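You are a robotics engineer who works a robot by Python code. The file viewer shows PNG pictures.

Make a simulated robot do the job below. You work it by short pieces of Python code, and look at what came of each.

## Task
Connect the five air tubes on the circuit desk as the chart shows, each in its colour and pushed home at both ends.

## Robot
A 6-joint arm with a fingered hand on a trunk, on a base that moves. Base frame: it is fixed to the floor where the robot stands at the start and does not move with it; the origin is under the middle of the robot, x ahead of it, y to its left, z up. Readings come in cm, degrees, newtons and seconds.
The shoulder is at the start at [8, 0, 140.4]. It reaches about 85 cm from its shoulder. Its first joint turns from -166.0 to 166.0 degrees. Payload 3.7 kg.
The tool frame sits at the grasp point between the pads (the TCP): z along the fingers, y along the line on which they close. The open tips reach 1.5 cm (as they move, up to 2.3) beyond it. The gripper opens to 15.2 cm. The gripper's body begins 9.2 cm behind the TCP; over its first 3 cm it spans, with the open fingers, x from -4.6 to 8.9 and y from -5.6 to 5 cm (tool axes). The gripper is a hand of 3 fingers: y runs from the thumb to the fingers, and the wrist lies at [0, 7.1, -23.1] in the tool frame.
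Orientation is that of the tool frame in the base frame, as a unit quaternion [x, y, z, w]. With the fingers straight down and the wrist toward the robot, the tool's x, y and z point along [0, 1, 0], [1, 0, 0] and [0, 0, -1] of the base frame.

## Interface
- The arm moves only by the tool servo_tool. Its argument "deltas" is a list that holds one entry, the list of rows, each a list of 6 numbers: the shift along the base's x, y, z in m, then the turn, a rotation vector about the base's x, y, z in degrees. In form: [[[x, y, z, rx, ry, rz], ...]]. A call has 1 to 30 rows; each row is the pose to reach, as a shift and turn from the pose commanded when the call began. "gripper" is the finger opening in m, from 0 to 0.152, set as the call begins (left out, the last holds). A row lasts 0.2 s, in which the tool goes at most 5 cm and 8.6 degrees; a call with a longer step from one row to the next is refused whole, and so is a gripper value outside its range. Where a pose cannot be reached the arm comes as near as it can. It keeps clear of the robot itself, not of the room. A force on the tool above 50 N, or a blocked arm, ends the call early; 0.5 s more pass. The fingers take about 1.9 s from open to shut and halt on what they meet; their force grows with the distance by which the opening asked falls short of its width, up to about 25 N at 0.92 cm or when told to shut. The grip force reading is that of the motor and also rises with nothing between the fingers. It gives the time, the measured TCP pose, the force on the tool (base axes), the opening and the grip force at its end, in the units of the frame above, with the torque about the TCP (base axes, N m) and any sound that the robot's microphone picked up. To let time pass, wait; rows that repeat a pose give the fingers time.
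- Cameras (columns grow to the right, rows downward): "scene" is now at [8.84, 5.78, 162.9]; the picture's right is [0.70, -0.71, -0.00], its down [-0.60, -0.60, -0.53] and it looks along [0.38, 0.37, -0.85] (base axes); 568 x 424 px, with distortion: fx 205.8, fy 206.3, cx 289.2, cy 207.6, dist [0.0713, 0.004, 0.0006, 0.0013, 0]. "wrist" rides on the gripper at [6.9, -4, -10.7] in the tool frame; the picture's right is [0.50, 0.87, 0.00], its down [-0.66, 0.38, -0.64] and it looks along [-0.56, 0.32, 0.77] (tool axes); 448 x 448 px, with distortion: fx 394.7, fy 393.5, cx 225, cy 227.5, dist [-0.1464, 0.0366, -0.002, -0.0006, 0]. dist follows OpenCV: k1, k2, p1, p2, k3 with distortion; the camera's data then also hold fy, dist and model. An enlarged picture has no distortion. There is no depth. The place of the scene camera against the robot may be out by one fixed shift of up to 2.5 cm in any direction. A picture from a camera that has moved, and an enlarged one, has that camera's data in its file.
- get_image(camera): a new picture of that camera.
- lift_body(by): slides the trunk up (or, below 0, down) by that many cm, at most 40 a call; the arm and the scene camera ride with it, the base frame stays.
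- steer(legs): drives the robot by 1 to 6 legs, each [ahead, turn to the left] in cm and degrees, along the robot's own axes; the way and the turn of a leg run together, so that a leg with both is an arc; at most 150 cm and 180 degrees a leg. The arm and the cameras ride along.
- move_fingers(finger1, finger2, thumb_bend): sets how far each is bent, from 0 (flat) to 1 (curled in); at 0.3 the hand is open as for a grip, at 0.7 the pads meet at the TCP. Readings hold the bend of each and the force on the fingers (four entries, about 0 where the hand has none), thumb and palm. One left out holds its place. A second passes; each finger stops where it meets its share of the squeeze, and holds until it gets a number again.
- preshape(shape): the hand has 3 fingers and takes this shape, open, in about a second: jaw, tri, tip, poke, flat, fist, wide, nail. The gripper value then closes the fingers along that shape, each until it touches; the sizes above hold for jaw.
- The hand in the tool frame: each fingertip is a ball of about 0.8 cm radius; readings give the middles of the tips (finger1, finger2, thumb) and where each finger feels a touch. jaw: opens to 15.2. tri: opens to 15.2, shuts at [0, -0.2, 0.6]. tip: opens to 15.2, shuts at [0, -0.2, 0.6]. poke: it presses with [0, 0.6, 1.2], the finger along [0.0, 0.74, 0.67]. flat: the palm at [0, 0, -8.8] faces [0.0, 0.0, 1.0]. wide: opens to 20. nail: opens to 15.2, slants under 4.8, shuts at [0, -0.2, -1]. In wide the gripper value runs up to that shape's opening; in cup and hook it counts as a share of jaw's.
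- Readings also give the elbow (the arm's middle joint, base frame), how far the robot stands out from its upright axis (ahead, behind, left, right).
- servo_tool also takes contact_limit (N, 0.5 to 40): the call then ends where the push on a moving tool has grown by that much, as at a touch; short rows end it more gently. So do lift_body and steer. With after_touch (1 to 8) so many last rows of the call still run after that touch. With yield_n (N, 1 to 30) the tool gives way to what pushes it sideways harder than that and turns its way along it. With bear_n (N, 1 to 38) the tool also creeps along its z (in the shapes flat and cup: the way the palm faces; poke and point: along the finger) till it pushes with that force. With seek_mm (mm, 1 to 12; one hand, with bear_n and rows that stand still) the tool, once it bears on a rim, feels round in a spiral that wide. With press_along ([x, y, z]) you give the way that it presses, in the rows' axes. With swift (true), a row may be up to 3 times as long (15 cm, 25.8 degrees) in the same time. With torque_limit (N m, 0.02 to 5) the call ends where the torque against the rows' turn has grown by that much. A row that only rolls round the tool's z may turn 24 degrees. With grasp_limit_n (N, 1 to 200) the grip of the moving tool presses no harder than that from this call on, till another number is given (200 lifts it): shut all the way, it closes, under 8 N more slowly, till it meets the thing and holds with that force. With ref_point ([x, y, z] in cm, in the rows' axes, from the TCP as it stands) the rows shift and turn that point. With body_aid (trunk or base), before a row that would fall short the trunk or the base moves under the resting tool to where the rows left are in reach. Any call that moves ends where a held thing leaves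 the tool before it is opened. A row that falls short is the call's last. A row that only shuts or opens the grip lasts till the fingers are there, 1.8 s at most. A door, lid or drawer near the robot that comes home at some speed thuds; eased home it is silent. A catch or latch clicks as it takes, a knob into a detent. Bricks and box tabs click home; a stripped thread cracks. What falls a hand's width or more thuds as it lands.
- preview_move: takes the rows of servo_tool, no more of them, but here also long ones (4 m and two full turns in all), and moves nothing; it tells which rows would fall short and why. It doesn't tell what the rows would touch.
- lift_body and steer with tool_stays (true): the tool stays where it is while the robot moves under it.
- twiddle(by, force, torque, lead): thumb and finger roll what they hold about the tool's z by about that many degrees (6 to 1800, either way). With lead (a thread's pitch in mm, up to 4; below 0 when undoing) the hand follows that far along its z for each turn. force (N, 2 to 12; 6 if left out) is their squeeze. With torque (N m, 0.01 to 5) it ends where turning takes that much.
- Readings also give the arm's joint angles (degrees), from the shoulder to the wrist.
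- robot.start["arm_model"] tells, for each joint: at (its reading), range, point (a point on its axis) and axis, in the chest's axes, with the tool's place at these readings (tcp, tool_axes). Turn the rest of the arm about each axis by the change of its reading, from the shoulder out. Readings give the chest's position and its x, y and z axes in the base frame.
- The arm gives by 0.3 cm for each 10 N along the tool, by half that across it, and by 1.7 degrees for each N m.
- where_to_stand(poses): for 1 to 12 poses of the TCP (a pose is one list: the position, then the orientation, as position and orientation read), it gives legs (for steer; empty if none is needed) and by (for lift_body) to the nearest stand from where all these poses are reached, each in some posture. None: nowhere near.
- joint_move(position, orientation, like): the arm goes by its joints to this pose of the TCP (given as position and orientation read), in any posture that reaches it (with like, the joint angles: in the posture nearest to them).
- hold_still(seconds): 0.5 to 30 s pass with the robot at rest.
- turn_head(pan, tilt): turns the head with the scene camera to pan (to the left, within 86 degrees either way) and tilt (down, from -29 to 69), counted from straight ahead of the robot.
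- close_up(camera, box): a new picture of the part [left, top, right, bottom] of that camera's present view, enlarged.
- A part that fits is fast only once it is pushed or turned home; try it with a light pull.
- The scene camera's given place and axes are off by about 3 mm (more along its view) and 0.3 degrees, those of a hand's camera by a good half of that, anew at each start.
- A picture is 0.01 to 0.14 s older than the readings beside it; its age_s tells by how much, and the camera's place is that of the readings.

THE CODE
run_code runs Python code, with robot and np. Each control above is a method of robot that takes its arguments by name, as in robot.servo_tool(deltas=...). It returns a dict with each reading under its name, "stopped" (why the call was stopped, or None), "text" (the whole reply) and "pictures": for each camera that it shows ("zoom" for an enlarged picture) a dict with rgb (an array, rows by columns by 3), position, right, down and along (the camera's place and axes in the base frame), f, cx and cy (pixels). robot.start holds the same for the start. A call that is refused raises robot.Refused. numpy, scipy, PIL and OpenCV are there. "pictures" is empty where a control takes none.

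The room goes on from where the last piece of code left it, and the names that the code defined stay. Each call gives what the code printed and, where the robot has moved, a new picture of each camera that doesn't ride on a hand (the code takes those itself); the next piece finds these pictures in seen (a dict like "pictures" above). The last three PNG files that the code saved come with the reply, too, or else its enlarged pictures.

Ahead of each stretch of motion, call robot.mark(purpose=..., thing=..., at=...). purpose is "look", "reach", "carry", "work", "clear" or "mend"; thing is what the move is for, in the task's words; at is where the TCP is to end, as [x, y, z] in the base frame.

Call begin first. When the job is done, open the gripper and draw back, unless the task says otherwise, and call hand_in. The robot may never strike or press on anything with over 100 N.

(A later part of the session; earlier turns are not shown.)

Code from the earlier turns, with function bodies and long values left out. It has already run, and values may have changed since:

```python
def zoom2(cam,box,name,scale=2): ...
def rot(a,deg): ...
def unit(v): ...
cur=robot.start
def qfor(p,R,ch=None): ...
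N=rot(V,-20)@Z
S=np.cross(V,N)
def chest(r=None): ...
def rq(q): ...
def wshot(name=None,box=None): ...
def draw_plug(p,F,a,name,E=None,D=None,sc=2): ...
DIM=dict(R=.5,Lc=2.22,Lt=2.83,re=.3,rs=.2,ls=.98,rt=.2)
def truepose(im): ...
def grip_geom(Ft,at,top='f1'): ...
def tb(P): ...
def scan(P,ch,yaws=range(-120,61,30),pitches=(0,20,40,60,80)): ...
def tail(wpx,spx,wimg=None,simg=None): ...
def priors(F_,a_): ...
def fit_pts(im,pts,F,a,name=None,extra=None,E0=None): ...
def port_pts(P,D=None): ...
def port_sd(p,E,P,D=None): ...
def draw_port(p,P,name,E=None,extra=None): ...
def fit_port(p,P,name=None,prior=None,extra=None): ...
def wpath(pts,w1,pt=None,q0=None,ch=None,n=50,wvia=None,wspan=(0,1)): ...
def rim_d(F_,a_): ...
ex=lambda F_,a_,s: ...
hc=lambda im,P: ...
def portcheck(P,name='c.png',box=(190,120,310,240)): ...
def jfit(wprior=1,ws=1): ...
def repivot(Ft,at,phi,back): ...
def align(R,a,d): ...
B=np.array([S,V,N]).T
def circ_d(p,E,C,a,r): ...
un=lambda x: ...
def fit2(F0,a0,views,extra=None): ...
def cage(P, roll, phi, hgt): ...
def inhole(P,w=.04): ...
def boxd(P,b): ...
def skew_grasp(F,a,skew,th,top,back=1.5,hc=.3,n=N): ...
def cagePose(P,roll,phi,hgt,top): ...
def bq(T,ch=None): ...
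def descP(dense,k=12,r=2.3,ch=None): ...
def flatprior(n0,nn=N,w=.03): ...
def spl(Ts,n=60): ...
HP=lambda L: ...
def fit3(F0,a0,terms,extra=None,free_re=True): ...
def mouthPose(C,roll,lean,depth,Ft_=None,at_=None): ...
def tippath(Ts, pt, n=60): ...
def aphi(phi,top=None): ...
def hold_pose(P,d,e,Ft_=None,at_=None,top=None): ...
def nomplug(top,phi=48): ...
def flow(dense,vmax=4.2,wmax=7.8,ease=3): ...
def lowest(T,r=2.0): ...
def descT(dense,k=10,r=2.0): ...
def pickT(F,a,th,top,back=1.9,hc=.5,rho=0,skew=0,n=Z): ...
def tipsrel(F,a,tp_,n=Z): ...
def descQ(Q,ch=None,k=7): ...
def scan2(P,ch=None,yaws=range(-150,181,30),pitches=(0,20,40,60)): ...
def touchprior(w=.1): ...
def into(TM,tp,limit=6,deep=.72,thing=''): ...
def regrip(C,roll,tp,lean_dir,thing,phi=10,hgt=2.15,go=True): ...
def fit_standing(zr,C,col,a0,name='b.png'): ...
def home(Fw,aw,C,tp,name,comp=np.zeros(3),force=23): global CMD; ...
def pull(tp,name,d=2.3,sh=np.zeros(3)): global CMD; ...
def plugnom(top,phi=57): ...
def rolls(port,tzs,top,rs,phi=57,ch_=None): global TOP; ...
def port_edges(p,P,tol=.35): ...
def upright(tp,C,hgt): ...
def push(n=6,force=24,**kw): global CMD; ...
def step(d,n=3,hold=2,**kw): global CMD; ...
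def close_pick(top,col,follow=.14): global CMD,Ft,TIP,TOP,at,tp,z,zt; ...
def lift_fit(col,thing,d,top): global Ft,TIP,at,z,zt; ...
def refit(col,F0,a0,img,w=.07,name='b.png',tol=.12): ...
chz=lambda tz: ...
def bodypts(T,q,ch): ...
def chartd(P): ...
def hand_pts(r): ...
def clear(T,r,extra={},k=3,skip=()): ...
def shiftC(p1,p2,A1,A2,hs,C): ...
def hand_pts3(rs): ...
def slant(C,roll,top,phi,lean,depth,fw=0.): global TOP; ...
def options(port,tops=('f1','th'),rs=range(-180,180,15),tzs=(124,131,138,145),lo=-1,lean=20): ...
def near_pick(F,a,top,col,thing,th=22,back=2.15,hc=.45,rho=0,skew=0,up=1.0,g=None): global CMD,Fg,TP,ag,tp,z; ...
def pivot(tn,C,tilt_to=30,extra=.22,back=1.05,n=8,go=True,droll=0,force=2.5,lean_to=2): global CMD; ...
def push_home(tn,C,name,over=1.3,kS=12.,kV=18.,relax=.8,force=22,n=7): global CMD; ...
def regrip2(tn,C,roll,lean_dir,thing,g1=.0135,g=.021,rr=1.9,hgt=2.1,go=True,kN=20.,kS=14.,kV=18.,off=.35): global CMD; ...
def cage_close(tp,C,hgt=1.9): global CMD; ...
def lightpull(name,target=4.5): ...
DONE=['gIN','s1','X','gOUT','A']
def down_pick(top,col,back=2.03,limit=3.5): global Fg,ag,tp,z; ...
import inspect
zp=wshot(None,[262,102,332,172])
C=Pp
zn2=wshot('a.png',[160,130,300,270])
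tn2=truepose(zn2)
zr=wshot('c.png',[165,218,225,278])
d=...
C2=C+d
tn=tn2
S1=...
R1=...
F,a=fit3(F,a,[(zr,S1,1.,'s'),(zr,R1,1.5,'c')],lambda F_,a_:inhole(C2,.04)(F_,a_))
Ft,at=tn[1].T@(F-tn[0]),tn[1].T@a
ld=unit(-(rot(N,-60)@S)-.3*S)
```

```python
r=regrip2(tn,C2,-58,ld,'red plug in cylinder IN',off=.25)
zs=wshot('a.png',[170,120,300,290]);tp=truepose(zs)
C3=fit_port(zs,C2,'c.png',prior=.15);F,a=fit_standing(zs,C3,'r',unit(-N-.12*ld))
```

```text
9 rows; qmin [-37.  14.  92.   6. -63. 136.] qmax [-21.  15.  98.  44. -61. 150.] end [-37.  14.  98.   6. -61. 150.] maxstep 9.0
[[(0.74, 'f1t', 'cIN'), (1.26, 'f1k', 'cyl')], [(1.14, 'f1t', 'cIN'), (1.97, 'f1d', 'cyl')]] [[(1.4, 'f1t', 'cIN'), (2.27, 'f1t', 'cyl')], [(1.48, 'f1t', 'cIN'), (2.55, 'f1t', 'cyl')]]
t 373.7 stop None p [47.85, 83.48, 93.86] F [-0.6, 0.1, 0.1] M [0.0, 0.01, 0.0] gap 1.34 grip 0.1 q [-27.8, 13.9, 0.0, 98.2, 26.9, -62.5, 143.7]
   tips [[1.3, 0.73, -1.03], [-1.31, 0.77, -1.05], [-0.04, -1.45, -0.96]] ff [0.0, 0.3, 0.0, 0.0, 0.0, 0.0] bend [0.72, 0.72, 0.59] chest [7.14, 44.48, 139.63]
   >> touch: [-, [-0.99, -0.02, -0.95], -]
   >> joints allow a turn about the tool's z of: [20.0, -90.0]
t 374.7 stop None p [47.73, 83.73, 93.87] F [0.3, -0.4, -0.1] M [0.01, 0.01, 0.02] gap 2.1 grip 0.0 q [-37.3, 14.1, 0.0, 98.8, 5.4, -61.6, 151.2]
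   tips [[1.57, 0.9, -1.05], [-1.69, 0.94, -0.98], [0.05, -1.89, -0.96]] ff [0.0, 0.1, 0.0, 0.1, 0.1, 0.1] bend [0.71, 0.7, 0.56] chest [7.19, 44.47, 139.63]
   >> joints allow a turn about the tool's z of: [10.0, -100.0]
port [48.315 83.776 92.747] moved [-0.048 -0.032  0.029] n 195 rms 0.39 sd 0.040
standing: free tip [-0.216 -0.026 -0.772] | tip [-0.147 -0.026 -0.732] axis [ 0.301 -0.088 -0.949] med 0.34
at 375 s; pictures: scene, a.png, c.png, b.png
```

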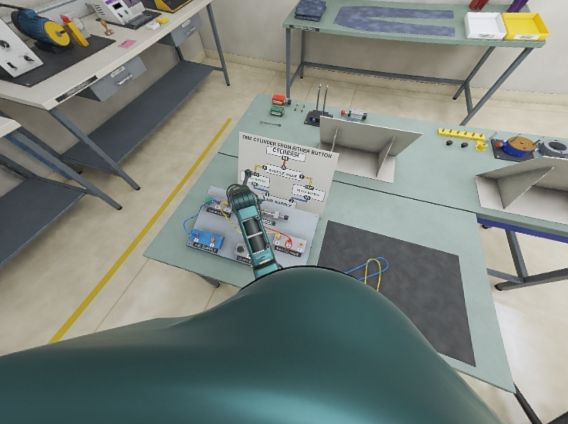

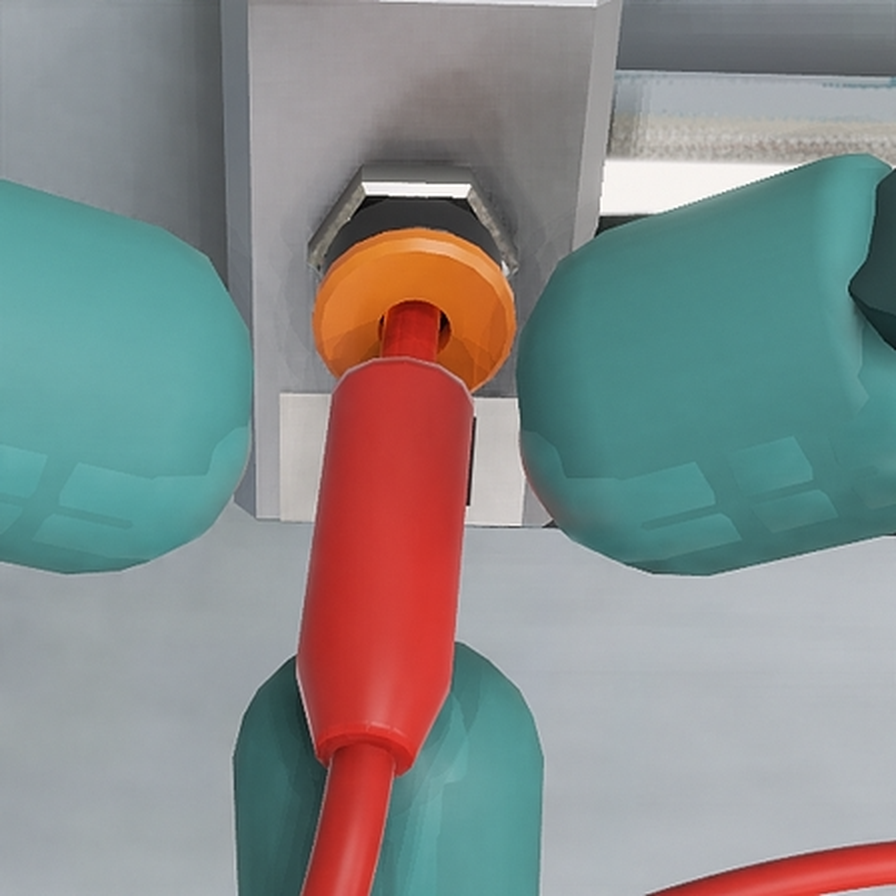

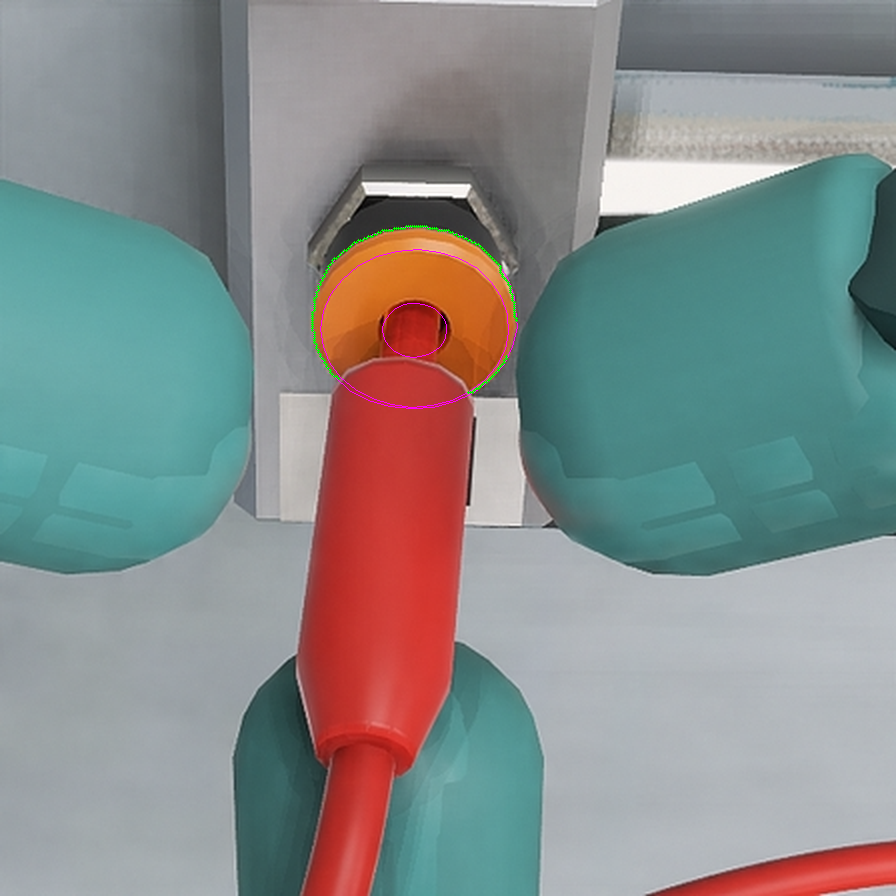

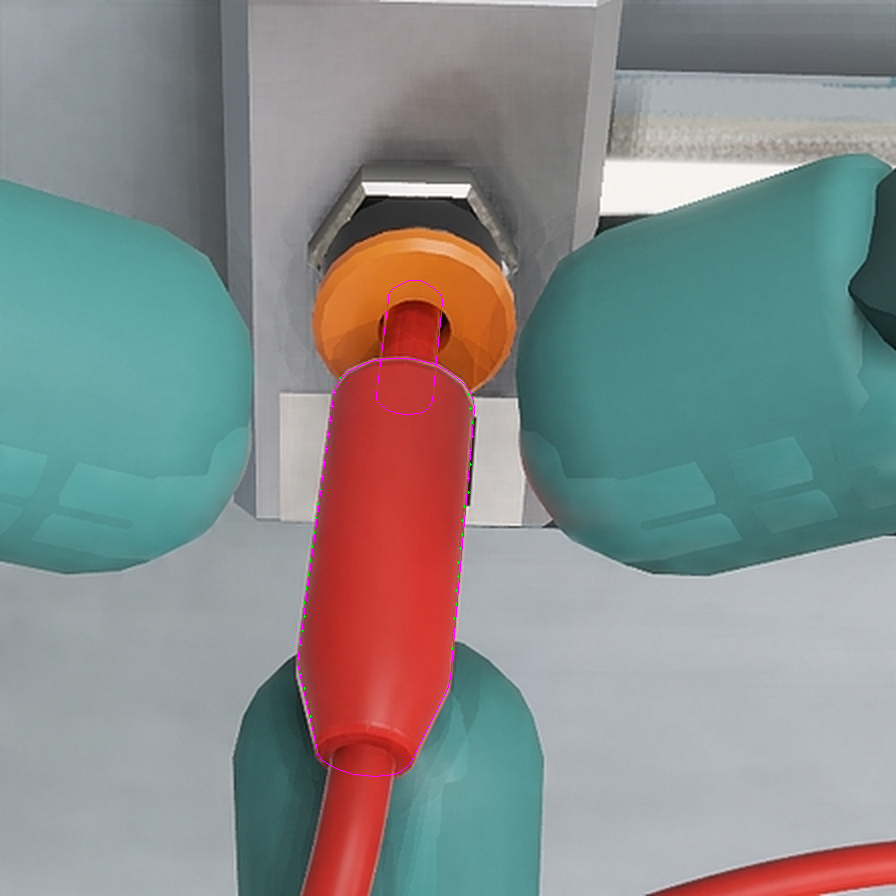

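```python
robot.mark(purpose='reach',thing='red plug in cylinder IN',at=[float(x) for x in C3+1.9*N])
r=cage_close(tp,C3)
zs=wshot('a.png',[175,140,285,280]);t2=truepose(zs);C4=fit_port(zs,C3,'c.png',prior=.08);F,a=fit_standing(zs,C4,'r',unit(-N+.04*S))
print('tool axis',t2[1][:,2]@B,'tips centre',(t2[0]+t2[1]@np.mean(cur['fingertips'],0)-C4)@B)
```

```text
t 376.3 stop None p [48.04, 83.77, 93.65] F [3.1, 0.0, 1.0] M [0.05, -0.01, 0.02] gap 0.43 grip 24.5 q [-37.0, 13.9, 0.0, 98.5, 5.6, -60.5, 150.6]
   tips [[0.77, 0.42, -0.94], [-1.34, 0.78, -1.07], [0.01, -0.93, -0.97]] ff [13.8, 14.3, 0.0, 0.0, 17.6, 0.1] bend [0.75, 0.72, 0.9] chest [7.19, 44.54, 139.71]
   >> touch: [[0.14, 0.32, -0.29], [-0.94, 0.37, -1.13], [-0.37, -0.4, -0.51]]
   >> joints allow a turn about the tool's z of: [10.0, -100.0]
F [ 3.195 -0.624 -0.099]
port [48.211 83.875 92.758] moved [-0.103  0.098  0.012] n 88 rms 0.40 sd 0.080
standing: free tip [-3.557 -0.165 -1.535] | tip [-3.544 -0.166 -1.521] axis [-0.498 -0.232 -0.836] med 1.05
tool axis [ 0.005 -0.    -1.   ] tips centre [-0.112  0.011  1.957]
at 376 s; pictures: scene, a.png, c.png, b.png
```

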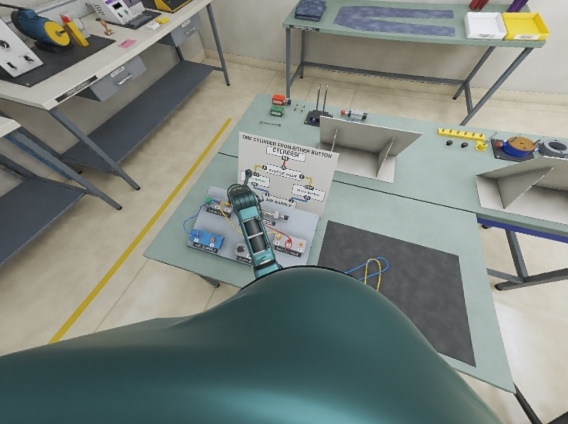

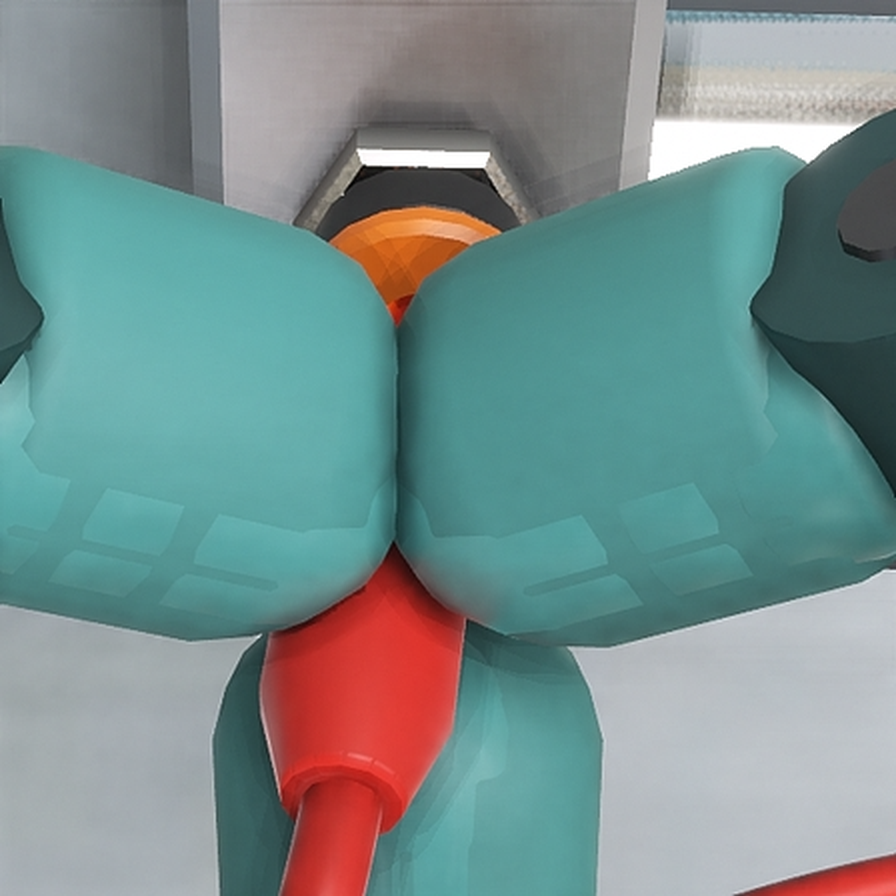

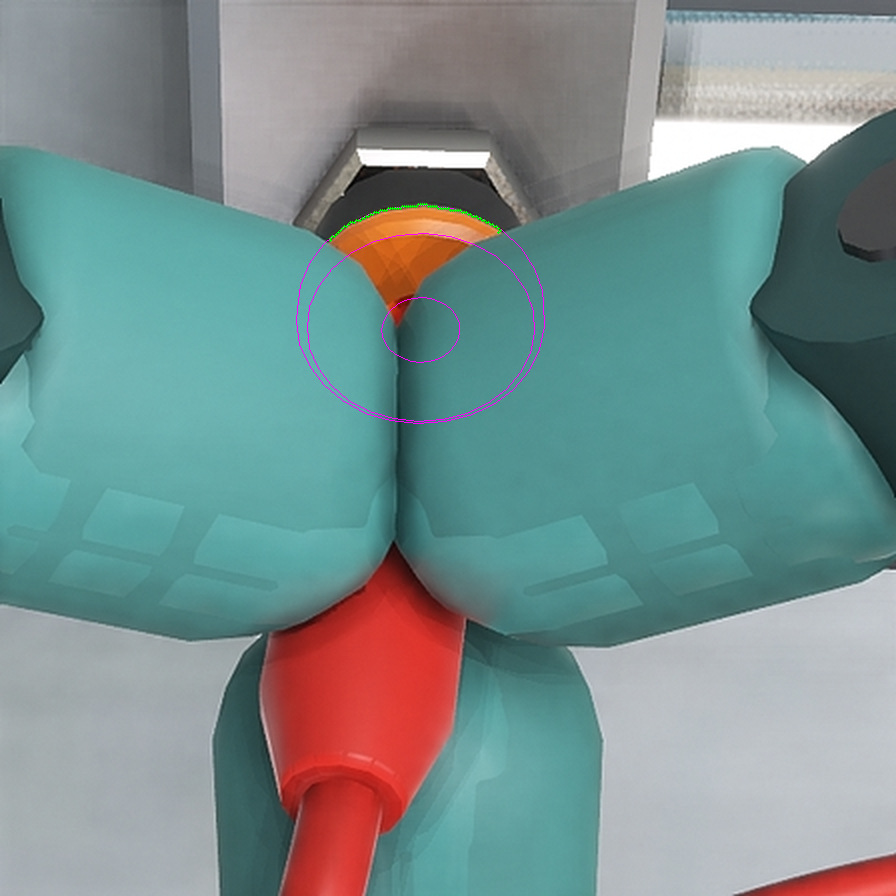

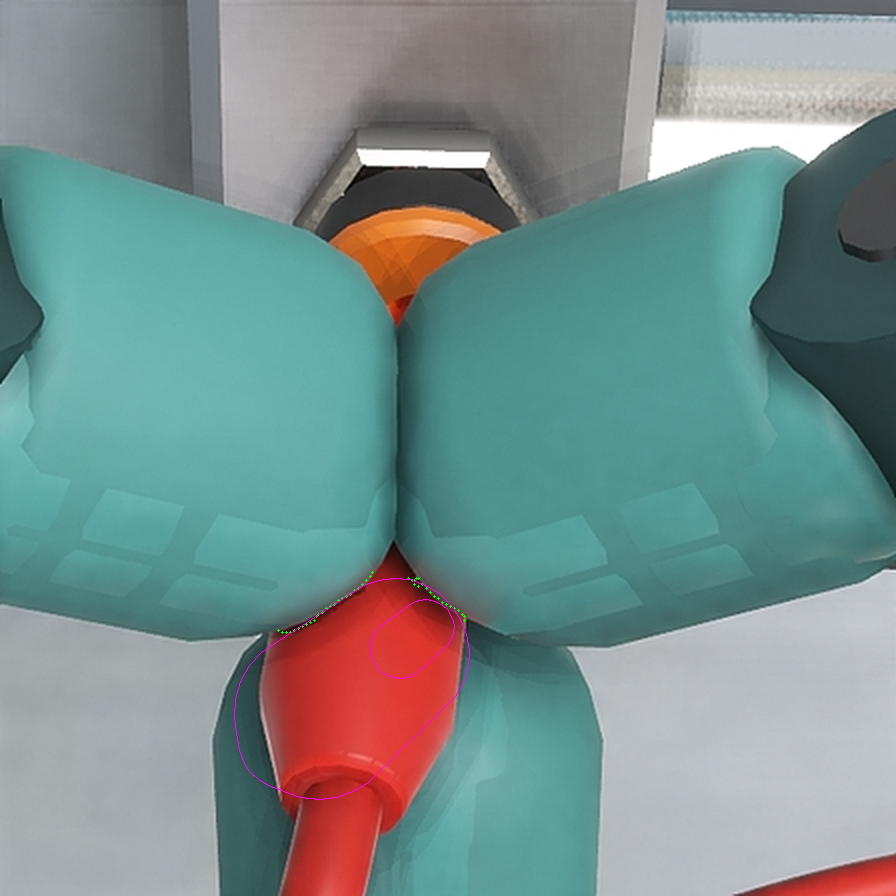

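```python
zr=wshot('a.png',[195,228,250,283])
```

```text
at 376 s; pictures: a.png
```

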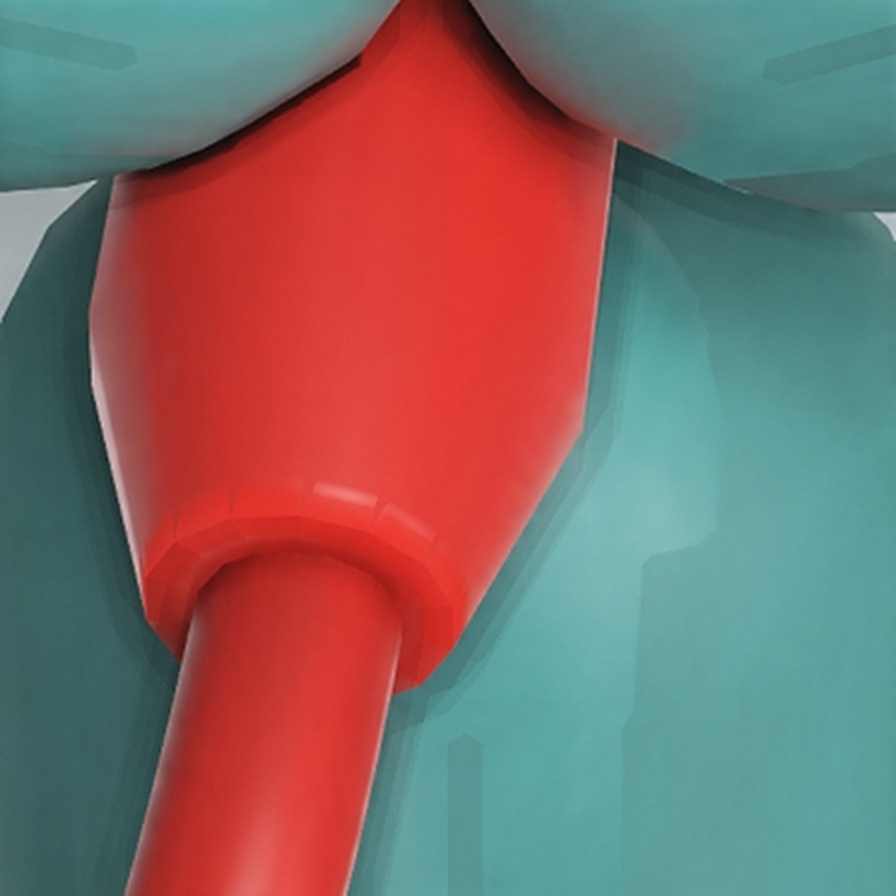

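```python
d=shiftC(zp,zs,[(490,129),(437,190),(435,226),(680,291),(654,318),(730,231)],[(356,129),(359,149),(362,164),(489,152),(486,167),(489,131)],[-1.3,-.98,-.88,-.98,-.88,-1.3],C)
print((C+d-C4)@B)
S1=HP([(114,174),(101,250),(90,325),(92,385),(118,500),(146,618),(180,661),(395,693),(421,685),(453,648),(515,543),(583,428),(596,310),(606,220),(616,141)])
R1=HP([(146,618),(148,578),(176,541),(231,518),(300,515),(371,531),(427,563),(456,606),(453,648),(421,685),(180,661)])
C5=(C+d+C4)/2
F,a=fit3(C5+.5*N,unit(-N+.05*S),[(zr,S1,1.,'s'),(zr,R1,1.5,'c')],lambda F_,a_:inhole(C5,.04)(F_,a_))
print('tip',(F+a*DIM['ls']-C5)@B,'axis',a@B);draw_plug(zs,F,a,'b.png')
Ft,at=t2[1].T@(F-t2[0]),t2[1].T@a;grip_geom(Ft,at)
```

```text
[-0.4 -0.6 -0.4 -0.5  0.7  0.8  0.7  0.8 -0.2 -0.3 -0.1 -0.1  0.  -0.1  0.4  0.1  0.2 -0.3 -0.5  0.8 -0.3] shift [-0.051  0.106 -0.016]
[ 0.031 -0.072 -0.05 ]
[-0.  -0.4 -1.2  0.8  1.   0.7 -0.5 -1.9  0.3 -0.2  0.9  2.2 -0.7 -0.7 -0.1  0.2 -0.5 -0.   0.1 -0.2 -0.   0.4  0.2 -0.3  0.1 -0.4  0.3 -0.6 -0.5  1.7] sd [0.043 0.038 0.012 0.01  0.004]
tip [-0.002  0.053 -0.352] axis [ 0.127 -0.093 -0.988]
plug in tool [-0.234  0.008  0.393] [0.151 0.024 0.988] phi 8.8 lat 0.12 yaw -3.1
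   f1 (fwd,lat,up) [-1.157 -0.218  1.253]
   f2 (fwd,lat,up) [-1.594  1.139 -0.348]
   th (fwd,lat,up) [-1.333 -1.008 -0.068]
   touch f1 [-0.612  0.046  0.573]
   touch f2 [-1.603  0.582 -0.204]
   touch th [-0.923 -0.334 -0.192]
at 376 s; pictures: b.png
```

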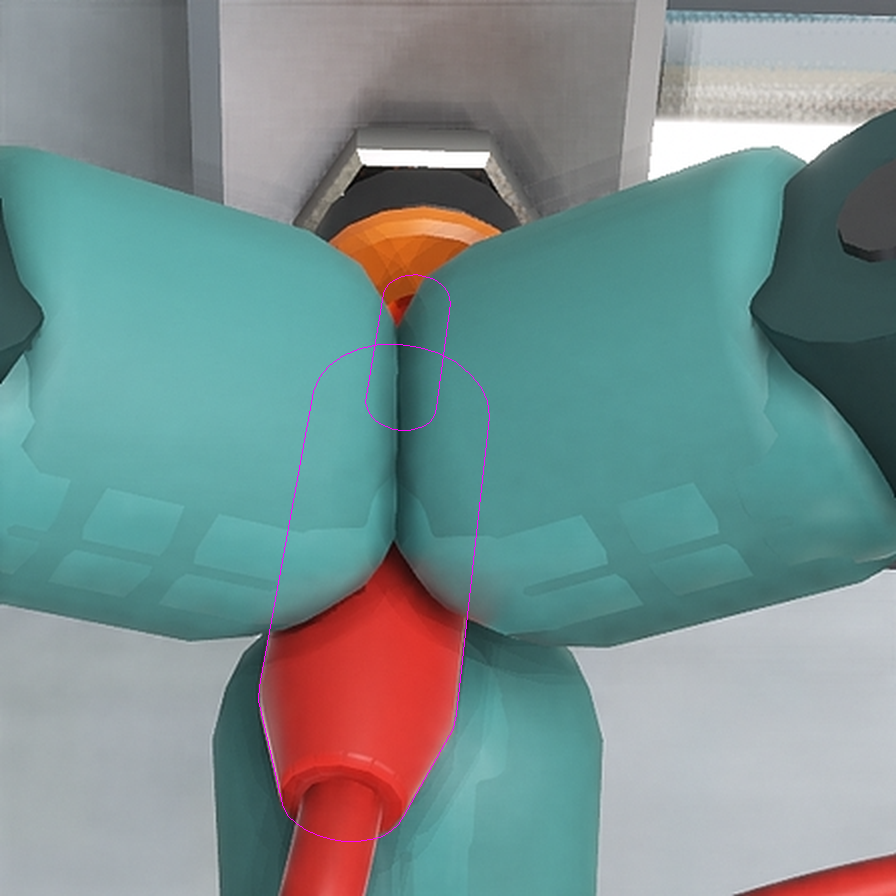

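```python
r=push_home(t2,C5,'red plug at cylinder IN',over=1.0,relax=.5,force=24)
zs=wshot('a.png',[175,140,285,280]);t3=truepose(zs);print('moved',(t3[0]+t3[1]@Ft-(t2[0]+t2[1]@Ft))@B)
```

```text
turn [5.352 7.279 0.   ] shift [ 0.133 -0.017 -0.   ]
t 377.8 stop None p [48.35, 83.79, 93.17] F [-6.8, -5.2, 20.1] M [0.01, 0.05, 0.03] gap 0.48 grip 24.8 q [-31.0, 16.5, 0.0, 94.0, 18.9, -62.2, 145.8]
   tips [[0.77, 0.42, -0.94], [-1.34, 0.78, -1.07], [0.01, -0.93, -0.97]] ff [27.9, 26.2, 0.0, 0.1, 28.6, 0.1] bend [0.75, 0.73, 0.9] chest [6.83, 44.18, 139.72]
   >> mean force: [-4.71, -2.95, 15.79]
   >> touch: [[0.07, 0.31, -0.32], [-0.89, 0.45, -0.66], [-0.45, -0.43, -0.54]]
   >> joints allow a turn about the tool's z of: [20.0, -100.0]
   >> heard: snap
F [-0.369 -3.724 21.524] heard snap
moved [ 0.195 -0.178 -0.677]
at 378 s; pictures: scene, a.png
```

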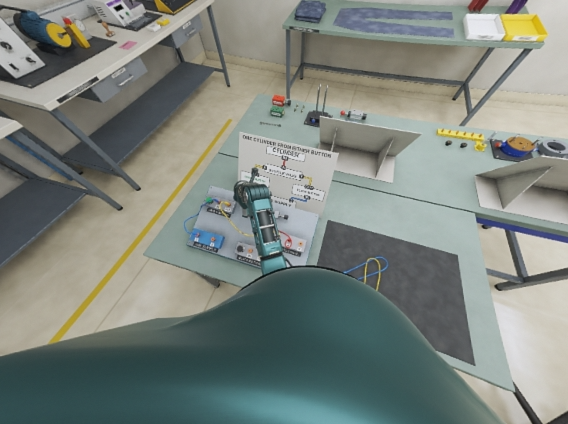

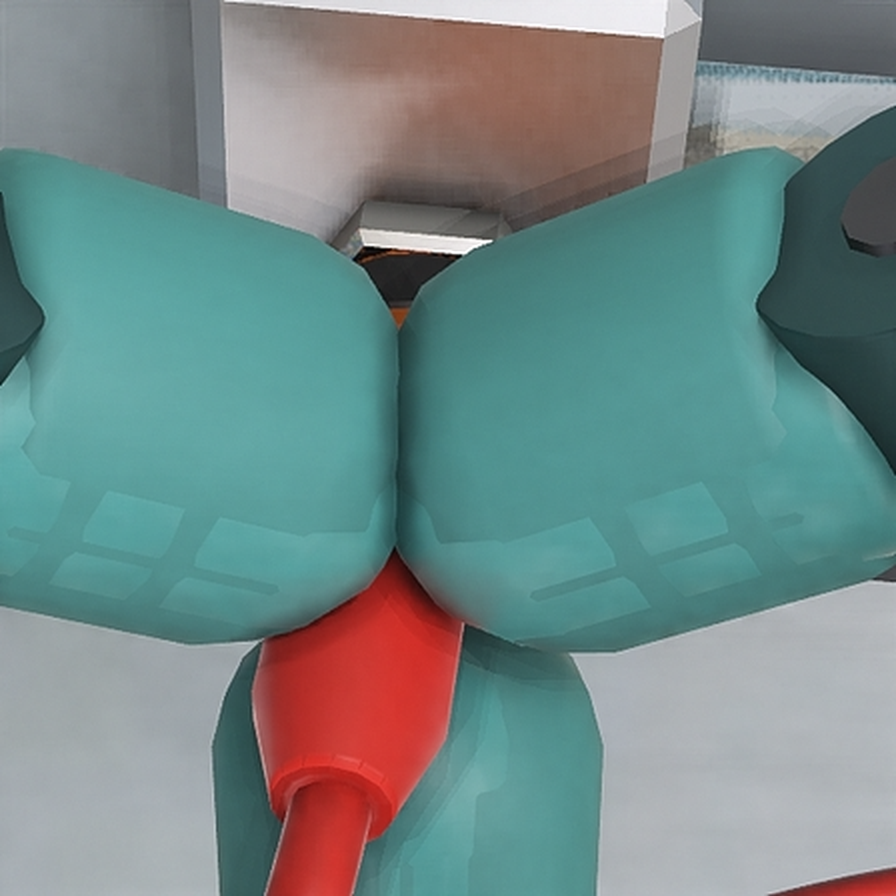

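```python
f=lightpull('red plug at cylinder IN',target=4.0)
zs=wshot('a.png',[175,140,285,280]);t4=truepose(zs);print('moved',(t4[0]-t3[0])@B)
```

```text
F [ 0.5 -1.1  6.9] now [ 0.5 -1.1  6.9] stop None heard None
k 16.192450421089703
F [ 2.9 -0.4 -1.2] now [ 3.2 -1.7 -1.2] stop None heard None
F [ 3.8 -0.  -1.8] now [ 4.1  0.6 -1.5] stop None heard None
moved [0.015 0.019 0.116]
at 381 s; pictures: scene, a.png
```

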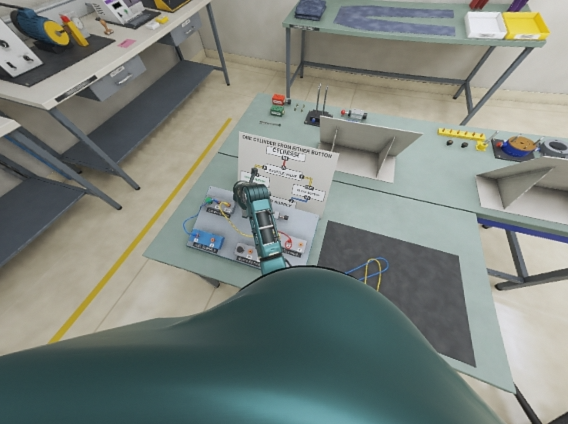

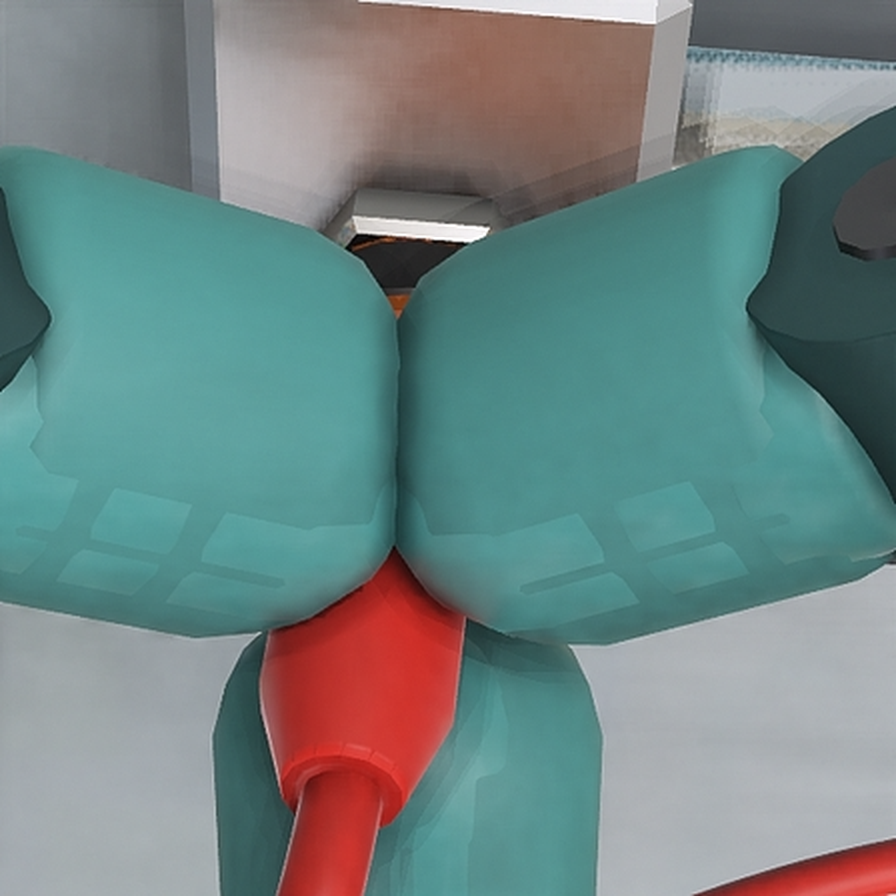

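```python
f=step(.2*N-.1*S,2,2)
zs=wshot('a.png',[175,140,285,280]);t5=truepose(zs);print('moved',(t5[0]-t3[0])@B)
```

```text
F [ 7.   1.1 -4.4] now [ 6.8  2.1 -4.4] stop None heard None
moved [ 0.008 -0.014  0.158]
at 382 s; pictures: scene, a.png
```

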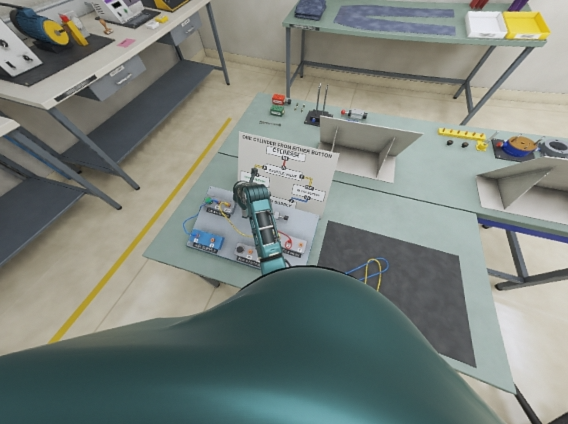

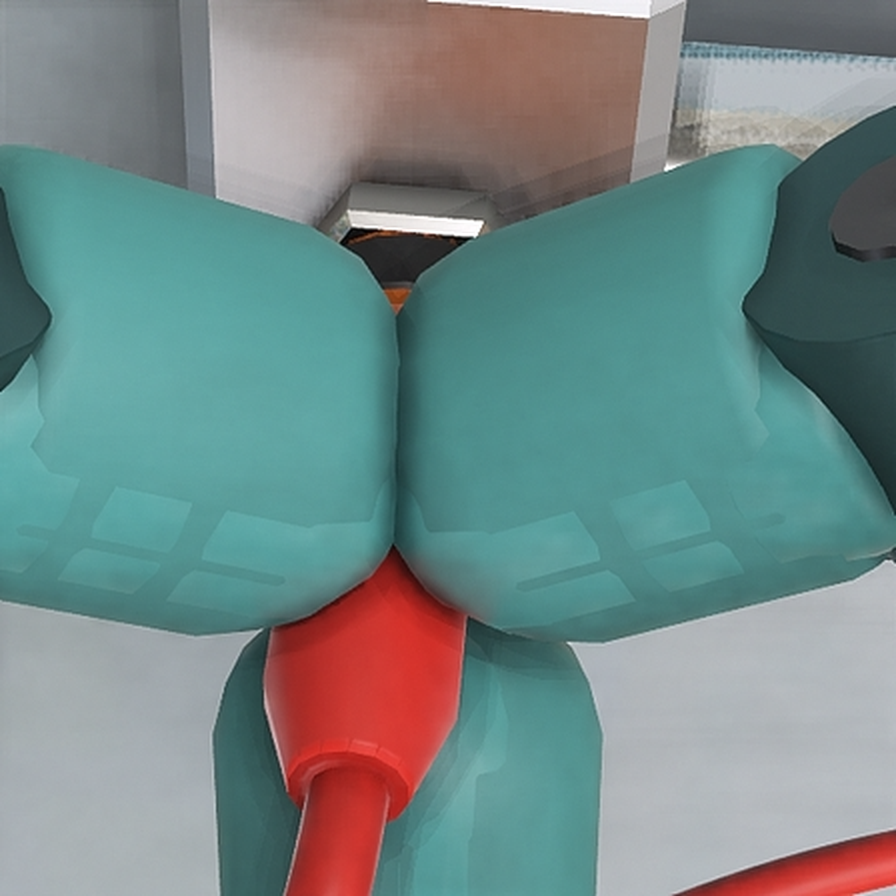

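```python
DONE.append('cIN');print(tb(chest()[0]),chest())
for p_ in ('Y','bOUT'): options(p_,tops=('f1','th'),tzs=(126,133,140,147),lo=.1)
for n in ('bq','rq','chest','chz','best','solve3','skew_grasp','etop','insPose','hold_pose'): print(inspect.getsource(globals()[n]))
```

```text
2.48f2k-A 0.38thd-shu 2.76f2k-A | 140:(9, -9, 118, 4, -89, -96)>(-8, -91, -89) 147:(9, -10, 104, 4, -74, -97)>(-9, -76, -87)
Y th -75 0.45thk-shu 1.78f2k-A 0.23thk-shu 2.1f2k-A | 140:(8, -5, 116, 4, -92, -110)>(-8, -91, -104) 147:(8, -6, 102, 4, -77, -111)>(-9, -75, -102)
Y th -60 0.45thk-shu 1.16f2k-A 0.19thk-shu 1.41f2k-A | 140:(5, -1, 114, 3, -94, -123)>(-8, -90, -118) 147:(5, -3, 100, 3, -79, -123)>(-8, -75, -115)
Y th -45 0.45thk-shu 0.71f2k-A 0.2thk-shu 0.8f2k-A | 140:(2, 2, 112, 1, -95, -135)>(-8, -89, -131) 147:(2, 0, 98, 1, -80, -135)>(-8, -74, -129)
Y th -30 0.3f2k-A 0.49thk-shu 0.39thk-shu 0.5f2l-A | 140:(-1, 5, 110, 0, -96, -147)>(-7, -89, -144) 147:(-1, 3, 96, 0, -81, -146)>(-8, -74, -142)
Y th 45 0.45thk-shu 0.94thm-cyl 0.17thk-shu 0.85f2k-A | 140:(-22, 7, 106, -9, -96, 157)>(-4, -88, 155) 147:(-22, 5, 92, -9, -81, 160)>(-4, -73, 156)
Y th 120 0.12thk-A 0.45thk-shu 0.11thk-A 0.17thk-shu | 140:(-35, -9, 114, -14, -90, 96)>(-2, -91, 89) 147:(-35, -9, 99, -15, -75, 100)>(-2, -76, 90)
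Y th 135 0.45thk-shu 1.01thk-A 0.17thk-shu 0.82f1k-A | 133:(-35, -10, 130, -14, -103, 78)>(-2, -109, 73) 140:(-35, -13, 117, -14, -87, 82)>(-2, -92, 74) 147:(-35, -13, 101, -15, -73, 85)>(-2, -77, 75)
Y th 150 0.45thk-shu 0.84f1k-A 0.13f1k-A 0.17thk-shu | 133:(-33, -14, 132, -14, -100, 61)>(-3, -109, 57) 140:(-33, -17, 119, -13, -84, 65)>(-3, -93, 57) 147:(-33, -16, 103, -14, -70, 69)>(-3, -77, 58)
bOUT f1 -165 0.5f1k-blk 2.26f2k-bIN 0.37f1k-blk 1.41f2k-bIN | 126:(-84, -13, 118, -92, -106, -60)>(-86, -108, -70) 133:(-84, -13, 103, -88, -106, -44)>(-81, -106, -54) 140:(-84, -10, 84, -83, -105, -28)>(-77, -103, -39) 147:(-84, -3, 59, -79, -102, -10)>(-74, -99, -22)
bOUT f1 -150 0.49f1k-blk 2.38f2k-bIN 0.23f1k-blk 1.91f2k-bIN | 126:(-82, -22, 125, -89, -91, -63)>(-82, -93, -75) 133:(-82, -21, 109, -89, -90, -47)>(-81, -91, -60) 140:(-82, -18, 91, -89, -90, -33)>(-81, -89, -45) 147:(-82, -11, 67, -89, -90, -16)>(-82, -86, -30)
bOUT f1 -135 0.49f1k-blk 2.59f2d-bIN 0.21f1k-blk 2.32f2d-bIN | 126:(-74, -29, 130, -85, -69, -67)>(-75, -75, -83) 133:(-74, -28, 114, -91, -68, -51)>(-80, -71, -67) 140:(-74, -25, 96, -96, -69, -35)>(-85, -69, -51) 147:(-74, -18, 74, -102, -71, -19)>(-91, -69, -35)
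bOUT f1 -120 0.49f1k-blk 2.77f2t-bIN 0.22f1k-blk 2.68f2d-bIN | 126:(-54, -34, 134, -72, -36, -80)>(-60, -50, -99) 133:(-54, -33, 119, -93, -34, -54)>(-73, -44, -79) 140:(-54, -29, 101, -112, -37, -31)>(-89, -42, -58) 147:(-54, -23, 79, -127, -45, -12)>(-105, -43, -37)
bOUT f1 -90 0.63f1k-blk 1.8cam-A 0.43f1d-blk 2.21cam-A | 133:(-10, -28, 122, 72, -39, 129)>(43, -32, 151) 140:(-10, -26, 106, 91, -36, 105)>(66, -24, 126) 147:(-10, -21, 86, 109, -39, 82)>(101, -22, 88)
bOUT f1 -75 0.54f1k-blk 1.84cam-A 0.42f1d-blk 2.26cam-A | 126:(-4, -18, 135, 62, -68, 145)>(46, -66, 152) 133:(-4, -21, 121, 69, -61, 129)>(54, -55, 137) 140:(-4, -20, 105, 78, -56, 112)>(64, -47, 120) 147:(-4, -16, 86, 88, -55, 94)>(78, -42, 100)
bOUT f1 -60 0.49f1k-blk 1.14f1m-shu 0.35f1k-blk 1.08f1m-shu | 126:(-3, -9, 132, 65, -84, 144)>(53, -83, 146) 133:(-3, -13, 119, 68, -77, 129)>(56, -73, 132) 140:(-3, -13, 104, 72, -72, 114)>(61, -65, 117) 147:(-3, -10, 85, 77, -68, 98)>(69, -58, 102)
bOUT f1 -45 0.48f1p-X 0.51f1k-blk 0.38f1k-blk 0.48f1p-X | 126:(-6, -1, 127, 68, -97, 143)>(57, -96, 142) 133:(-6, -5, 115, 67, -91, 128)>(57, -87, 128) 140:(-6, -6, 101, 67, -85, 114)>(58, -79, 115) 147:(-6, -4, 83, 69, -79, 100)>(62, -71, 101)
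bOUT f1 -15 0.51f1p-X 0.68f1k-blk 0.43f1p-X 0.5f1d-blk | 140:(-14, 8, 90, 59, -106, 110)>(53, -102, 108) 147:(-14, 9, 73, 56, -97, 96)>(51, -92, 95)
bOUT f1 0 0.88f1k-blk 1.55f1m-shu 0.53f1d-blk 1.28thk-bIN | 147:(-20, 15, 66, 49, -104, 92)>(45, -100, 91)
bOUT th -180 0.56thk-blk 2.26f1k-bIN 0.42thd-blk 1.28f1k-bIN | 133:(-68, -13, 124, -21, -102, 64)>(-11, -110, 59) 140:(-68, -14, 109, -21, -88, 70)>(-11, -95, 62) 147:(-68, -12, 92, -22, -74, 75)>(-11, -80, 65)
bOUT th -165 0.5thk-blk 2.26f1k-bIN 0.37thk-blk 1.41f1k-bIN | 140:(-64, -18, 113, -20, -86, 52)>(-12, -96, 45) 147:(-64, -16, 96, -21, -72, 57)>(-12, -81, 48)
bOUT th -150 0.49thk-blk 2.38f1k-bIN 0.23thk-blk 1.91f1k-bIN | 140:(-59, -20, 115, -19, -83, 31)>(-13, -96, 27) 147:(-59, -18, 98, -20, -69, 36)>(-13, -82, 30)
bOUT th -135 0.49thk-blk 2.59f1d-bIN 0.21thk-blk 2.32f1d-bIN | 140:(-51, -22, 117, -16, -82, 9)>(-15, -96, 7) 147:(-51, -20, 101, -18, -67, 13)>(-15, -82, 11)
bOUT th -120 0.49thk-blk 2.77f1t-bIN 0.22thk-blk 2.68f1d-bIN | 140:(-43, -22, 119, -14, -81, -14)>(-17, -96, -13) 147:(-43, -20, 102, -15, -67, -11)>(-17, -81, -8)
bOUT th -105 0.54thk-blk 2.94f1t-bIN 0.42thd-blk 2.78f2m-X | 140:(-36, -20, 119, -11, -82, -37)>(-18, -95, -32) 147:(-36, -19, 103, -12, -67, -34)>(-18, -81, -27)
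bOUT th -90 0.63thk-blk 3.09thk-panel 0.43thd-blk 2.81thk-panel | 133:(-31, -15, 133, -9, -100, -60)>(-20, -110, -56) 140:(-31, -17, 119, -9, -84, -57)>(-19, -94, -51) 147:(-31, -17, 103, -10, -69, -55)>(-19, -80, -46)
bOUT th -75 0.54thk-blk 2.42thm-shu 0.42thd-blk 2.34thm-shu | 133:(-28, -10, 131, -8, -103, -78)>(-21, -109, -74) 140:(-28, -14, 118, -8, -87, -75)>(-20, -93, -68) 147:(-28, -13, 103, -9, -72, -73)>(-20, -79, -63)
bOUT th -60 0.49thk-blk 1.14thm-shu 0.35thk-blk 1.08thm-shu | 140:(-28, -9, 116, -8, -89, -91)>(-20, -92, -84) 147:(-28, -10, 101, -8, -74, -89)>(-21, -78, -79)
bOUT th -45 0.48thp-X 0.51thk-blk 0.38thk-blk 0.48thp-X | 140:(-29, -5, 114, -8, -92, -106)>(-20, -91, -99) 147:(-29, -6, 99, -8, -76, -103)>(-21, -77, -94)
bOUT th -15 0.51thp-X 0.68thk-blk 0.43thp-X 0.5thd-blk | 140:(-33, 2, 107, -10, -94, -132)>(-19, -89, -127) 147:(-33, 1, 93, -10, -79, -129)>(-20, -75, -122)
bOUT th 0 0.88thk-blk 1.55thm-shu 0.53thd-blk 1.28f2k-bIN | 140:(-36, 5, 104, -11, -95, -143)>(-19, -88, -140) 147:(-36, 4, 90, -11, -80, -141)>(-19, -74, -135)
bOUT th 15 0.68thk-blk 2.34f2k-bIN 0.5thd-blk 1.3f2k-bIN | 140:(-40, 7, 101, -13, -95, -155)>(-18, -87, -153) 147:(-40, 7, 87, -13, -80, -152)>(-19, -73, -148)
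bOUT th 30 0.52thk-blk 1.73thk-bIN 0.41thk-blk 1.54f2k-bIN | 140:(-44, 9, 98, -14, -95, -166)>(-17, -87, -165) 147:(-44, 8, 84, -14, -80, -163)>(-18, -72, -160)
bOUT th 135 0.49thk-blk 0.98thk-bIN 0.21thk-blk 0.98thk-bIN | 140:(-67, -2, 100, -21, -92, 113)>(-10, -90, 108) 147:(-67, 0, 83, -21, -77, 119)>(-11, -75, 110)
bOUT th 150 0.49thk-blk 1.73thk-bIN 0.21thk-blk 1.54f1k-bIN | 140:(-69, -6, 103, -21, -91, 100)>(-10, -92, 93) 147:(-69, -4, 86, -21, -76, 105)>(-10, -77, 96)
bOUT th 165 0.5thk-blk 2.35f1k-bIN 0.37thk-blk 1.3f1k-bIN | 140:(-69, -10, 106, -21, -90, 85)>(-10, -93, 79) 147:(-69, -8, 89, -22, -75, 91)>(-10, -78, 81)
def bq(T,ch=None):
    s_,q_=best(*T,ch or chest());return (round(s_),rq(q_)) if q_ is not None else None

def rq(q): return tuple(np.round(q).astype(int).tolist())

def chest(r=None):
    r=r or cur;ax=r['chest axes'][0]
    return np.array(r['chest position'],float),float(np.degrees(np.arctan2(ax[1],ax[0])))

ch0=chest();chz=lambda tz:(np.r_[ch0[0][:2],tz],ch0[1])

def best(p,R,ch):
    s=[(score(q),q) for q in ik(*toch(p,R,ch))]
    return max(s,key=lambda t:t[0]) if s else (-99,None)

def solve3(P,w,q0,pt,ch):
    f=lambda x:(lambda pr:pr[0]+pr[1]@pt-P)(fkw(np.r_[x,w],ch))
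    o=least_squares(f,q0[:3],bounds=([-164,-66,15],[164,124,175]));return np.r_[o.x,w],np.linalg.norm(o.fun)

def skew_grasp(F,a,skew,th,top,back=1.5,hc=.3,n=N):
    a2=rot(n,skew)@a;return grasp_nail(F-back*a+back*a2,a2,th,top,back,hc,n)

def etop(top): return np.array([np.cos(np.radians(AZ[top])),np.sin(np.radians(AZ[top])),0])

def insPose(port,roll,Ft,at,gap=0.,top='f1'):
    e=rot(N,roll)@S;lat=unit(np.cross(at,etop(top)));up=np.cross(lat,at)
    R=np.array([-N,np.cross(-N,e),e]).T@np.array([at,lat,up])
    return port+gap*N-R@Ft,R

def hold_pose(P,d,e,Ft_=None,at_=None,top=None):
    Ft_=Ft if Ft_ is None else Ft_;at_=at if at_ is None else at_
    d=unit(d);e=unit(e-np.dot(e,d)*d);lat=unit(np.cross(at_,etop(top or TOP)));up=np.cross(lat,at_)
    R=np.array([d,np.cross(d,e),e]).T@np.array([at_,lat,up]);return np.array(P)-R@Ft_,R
at 382 s; pictures: none, as the robot has not moved
```

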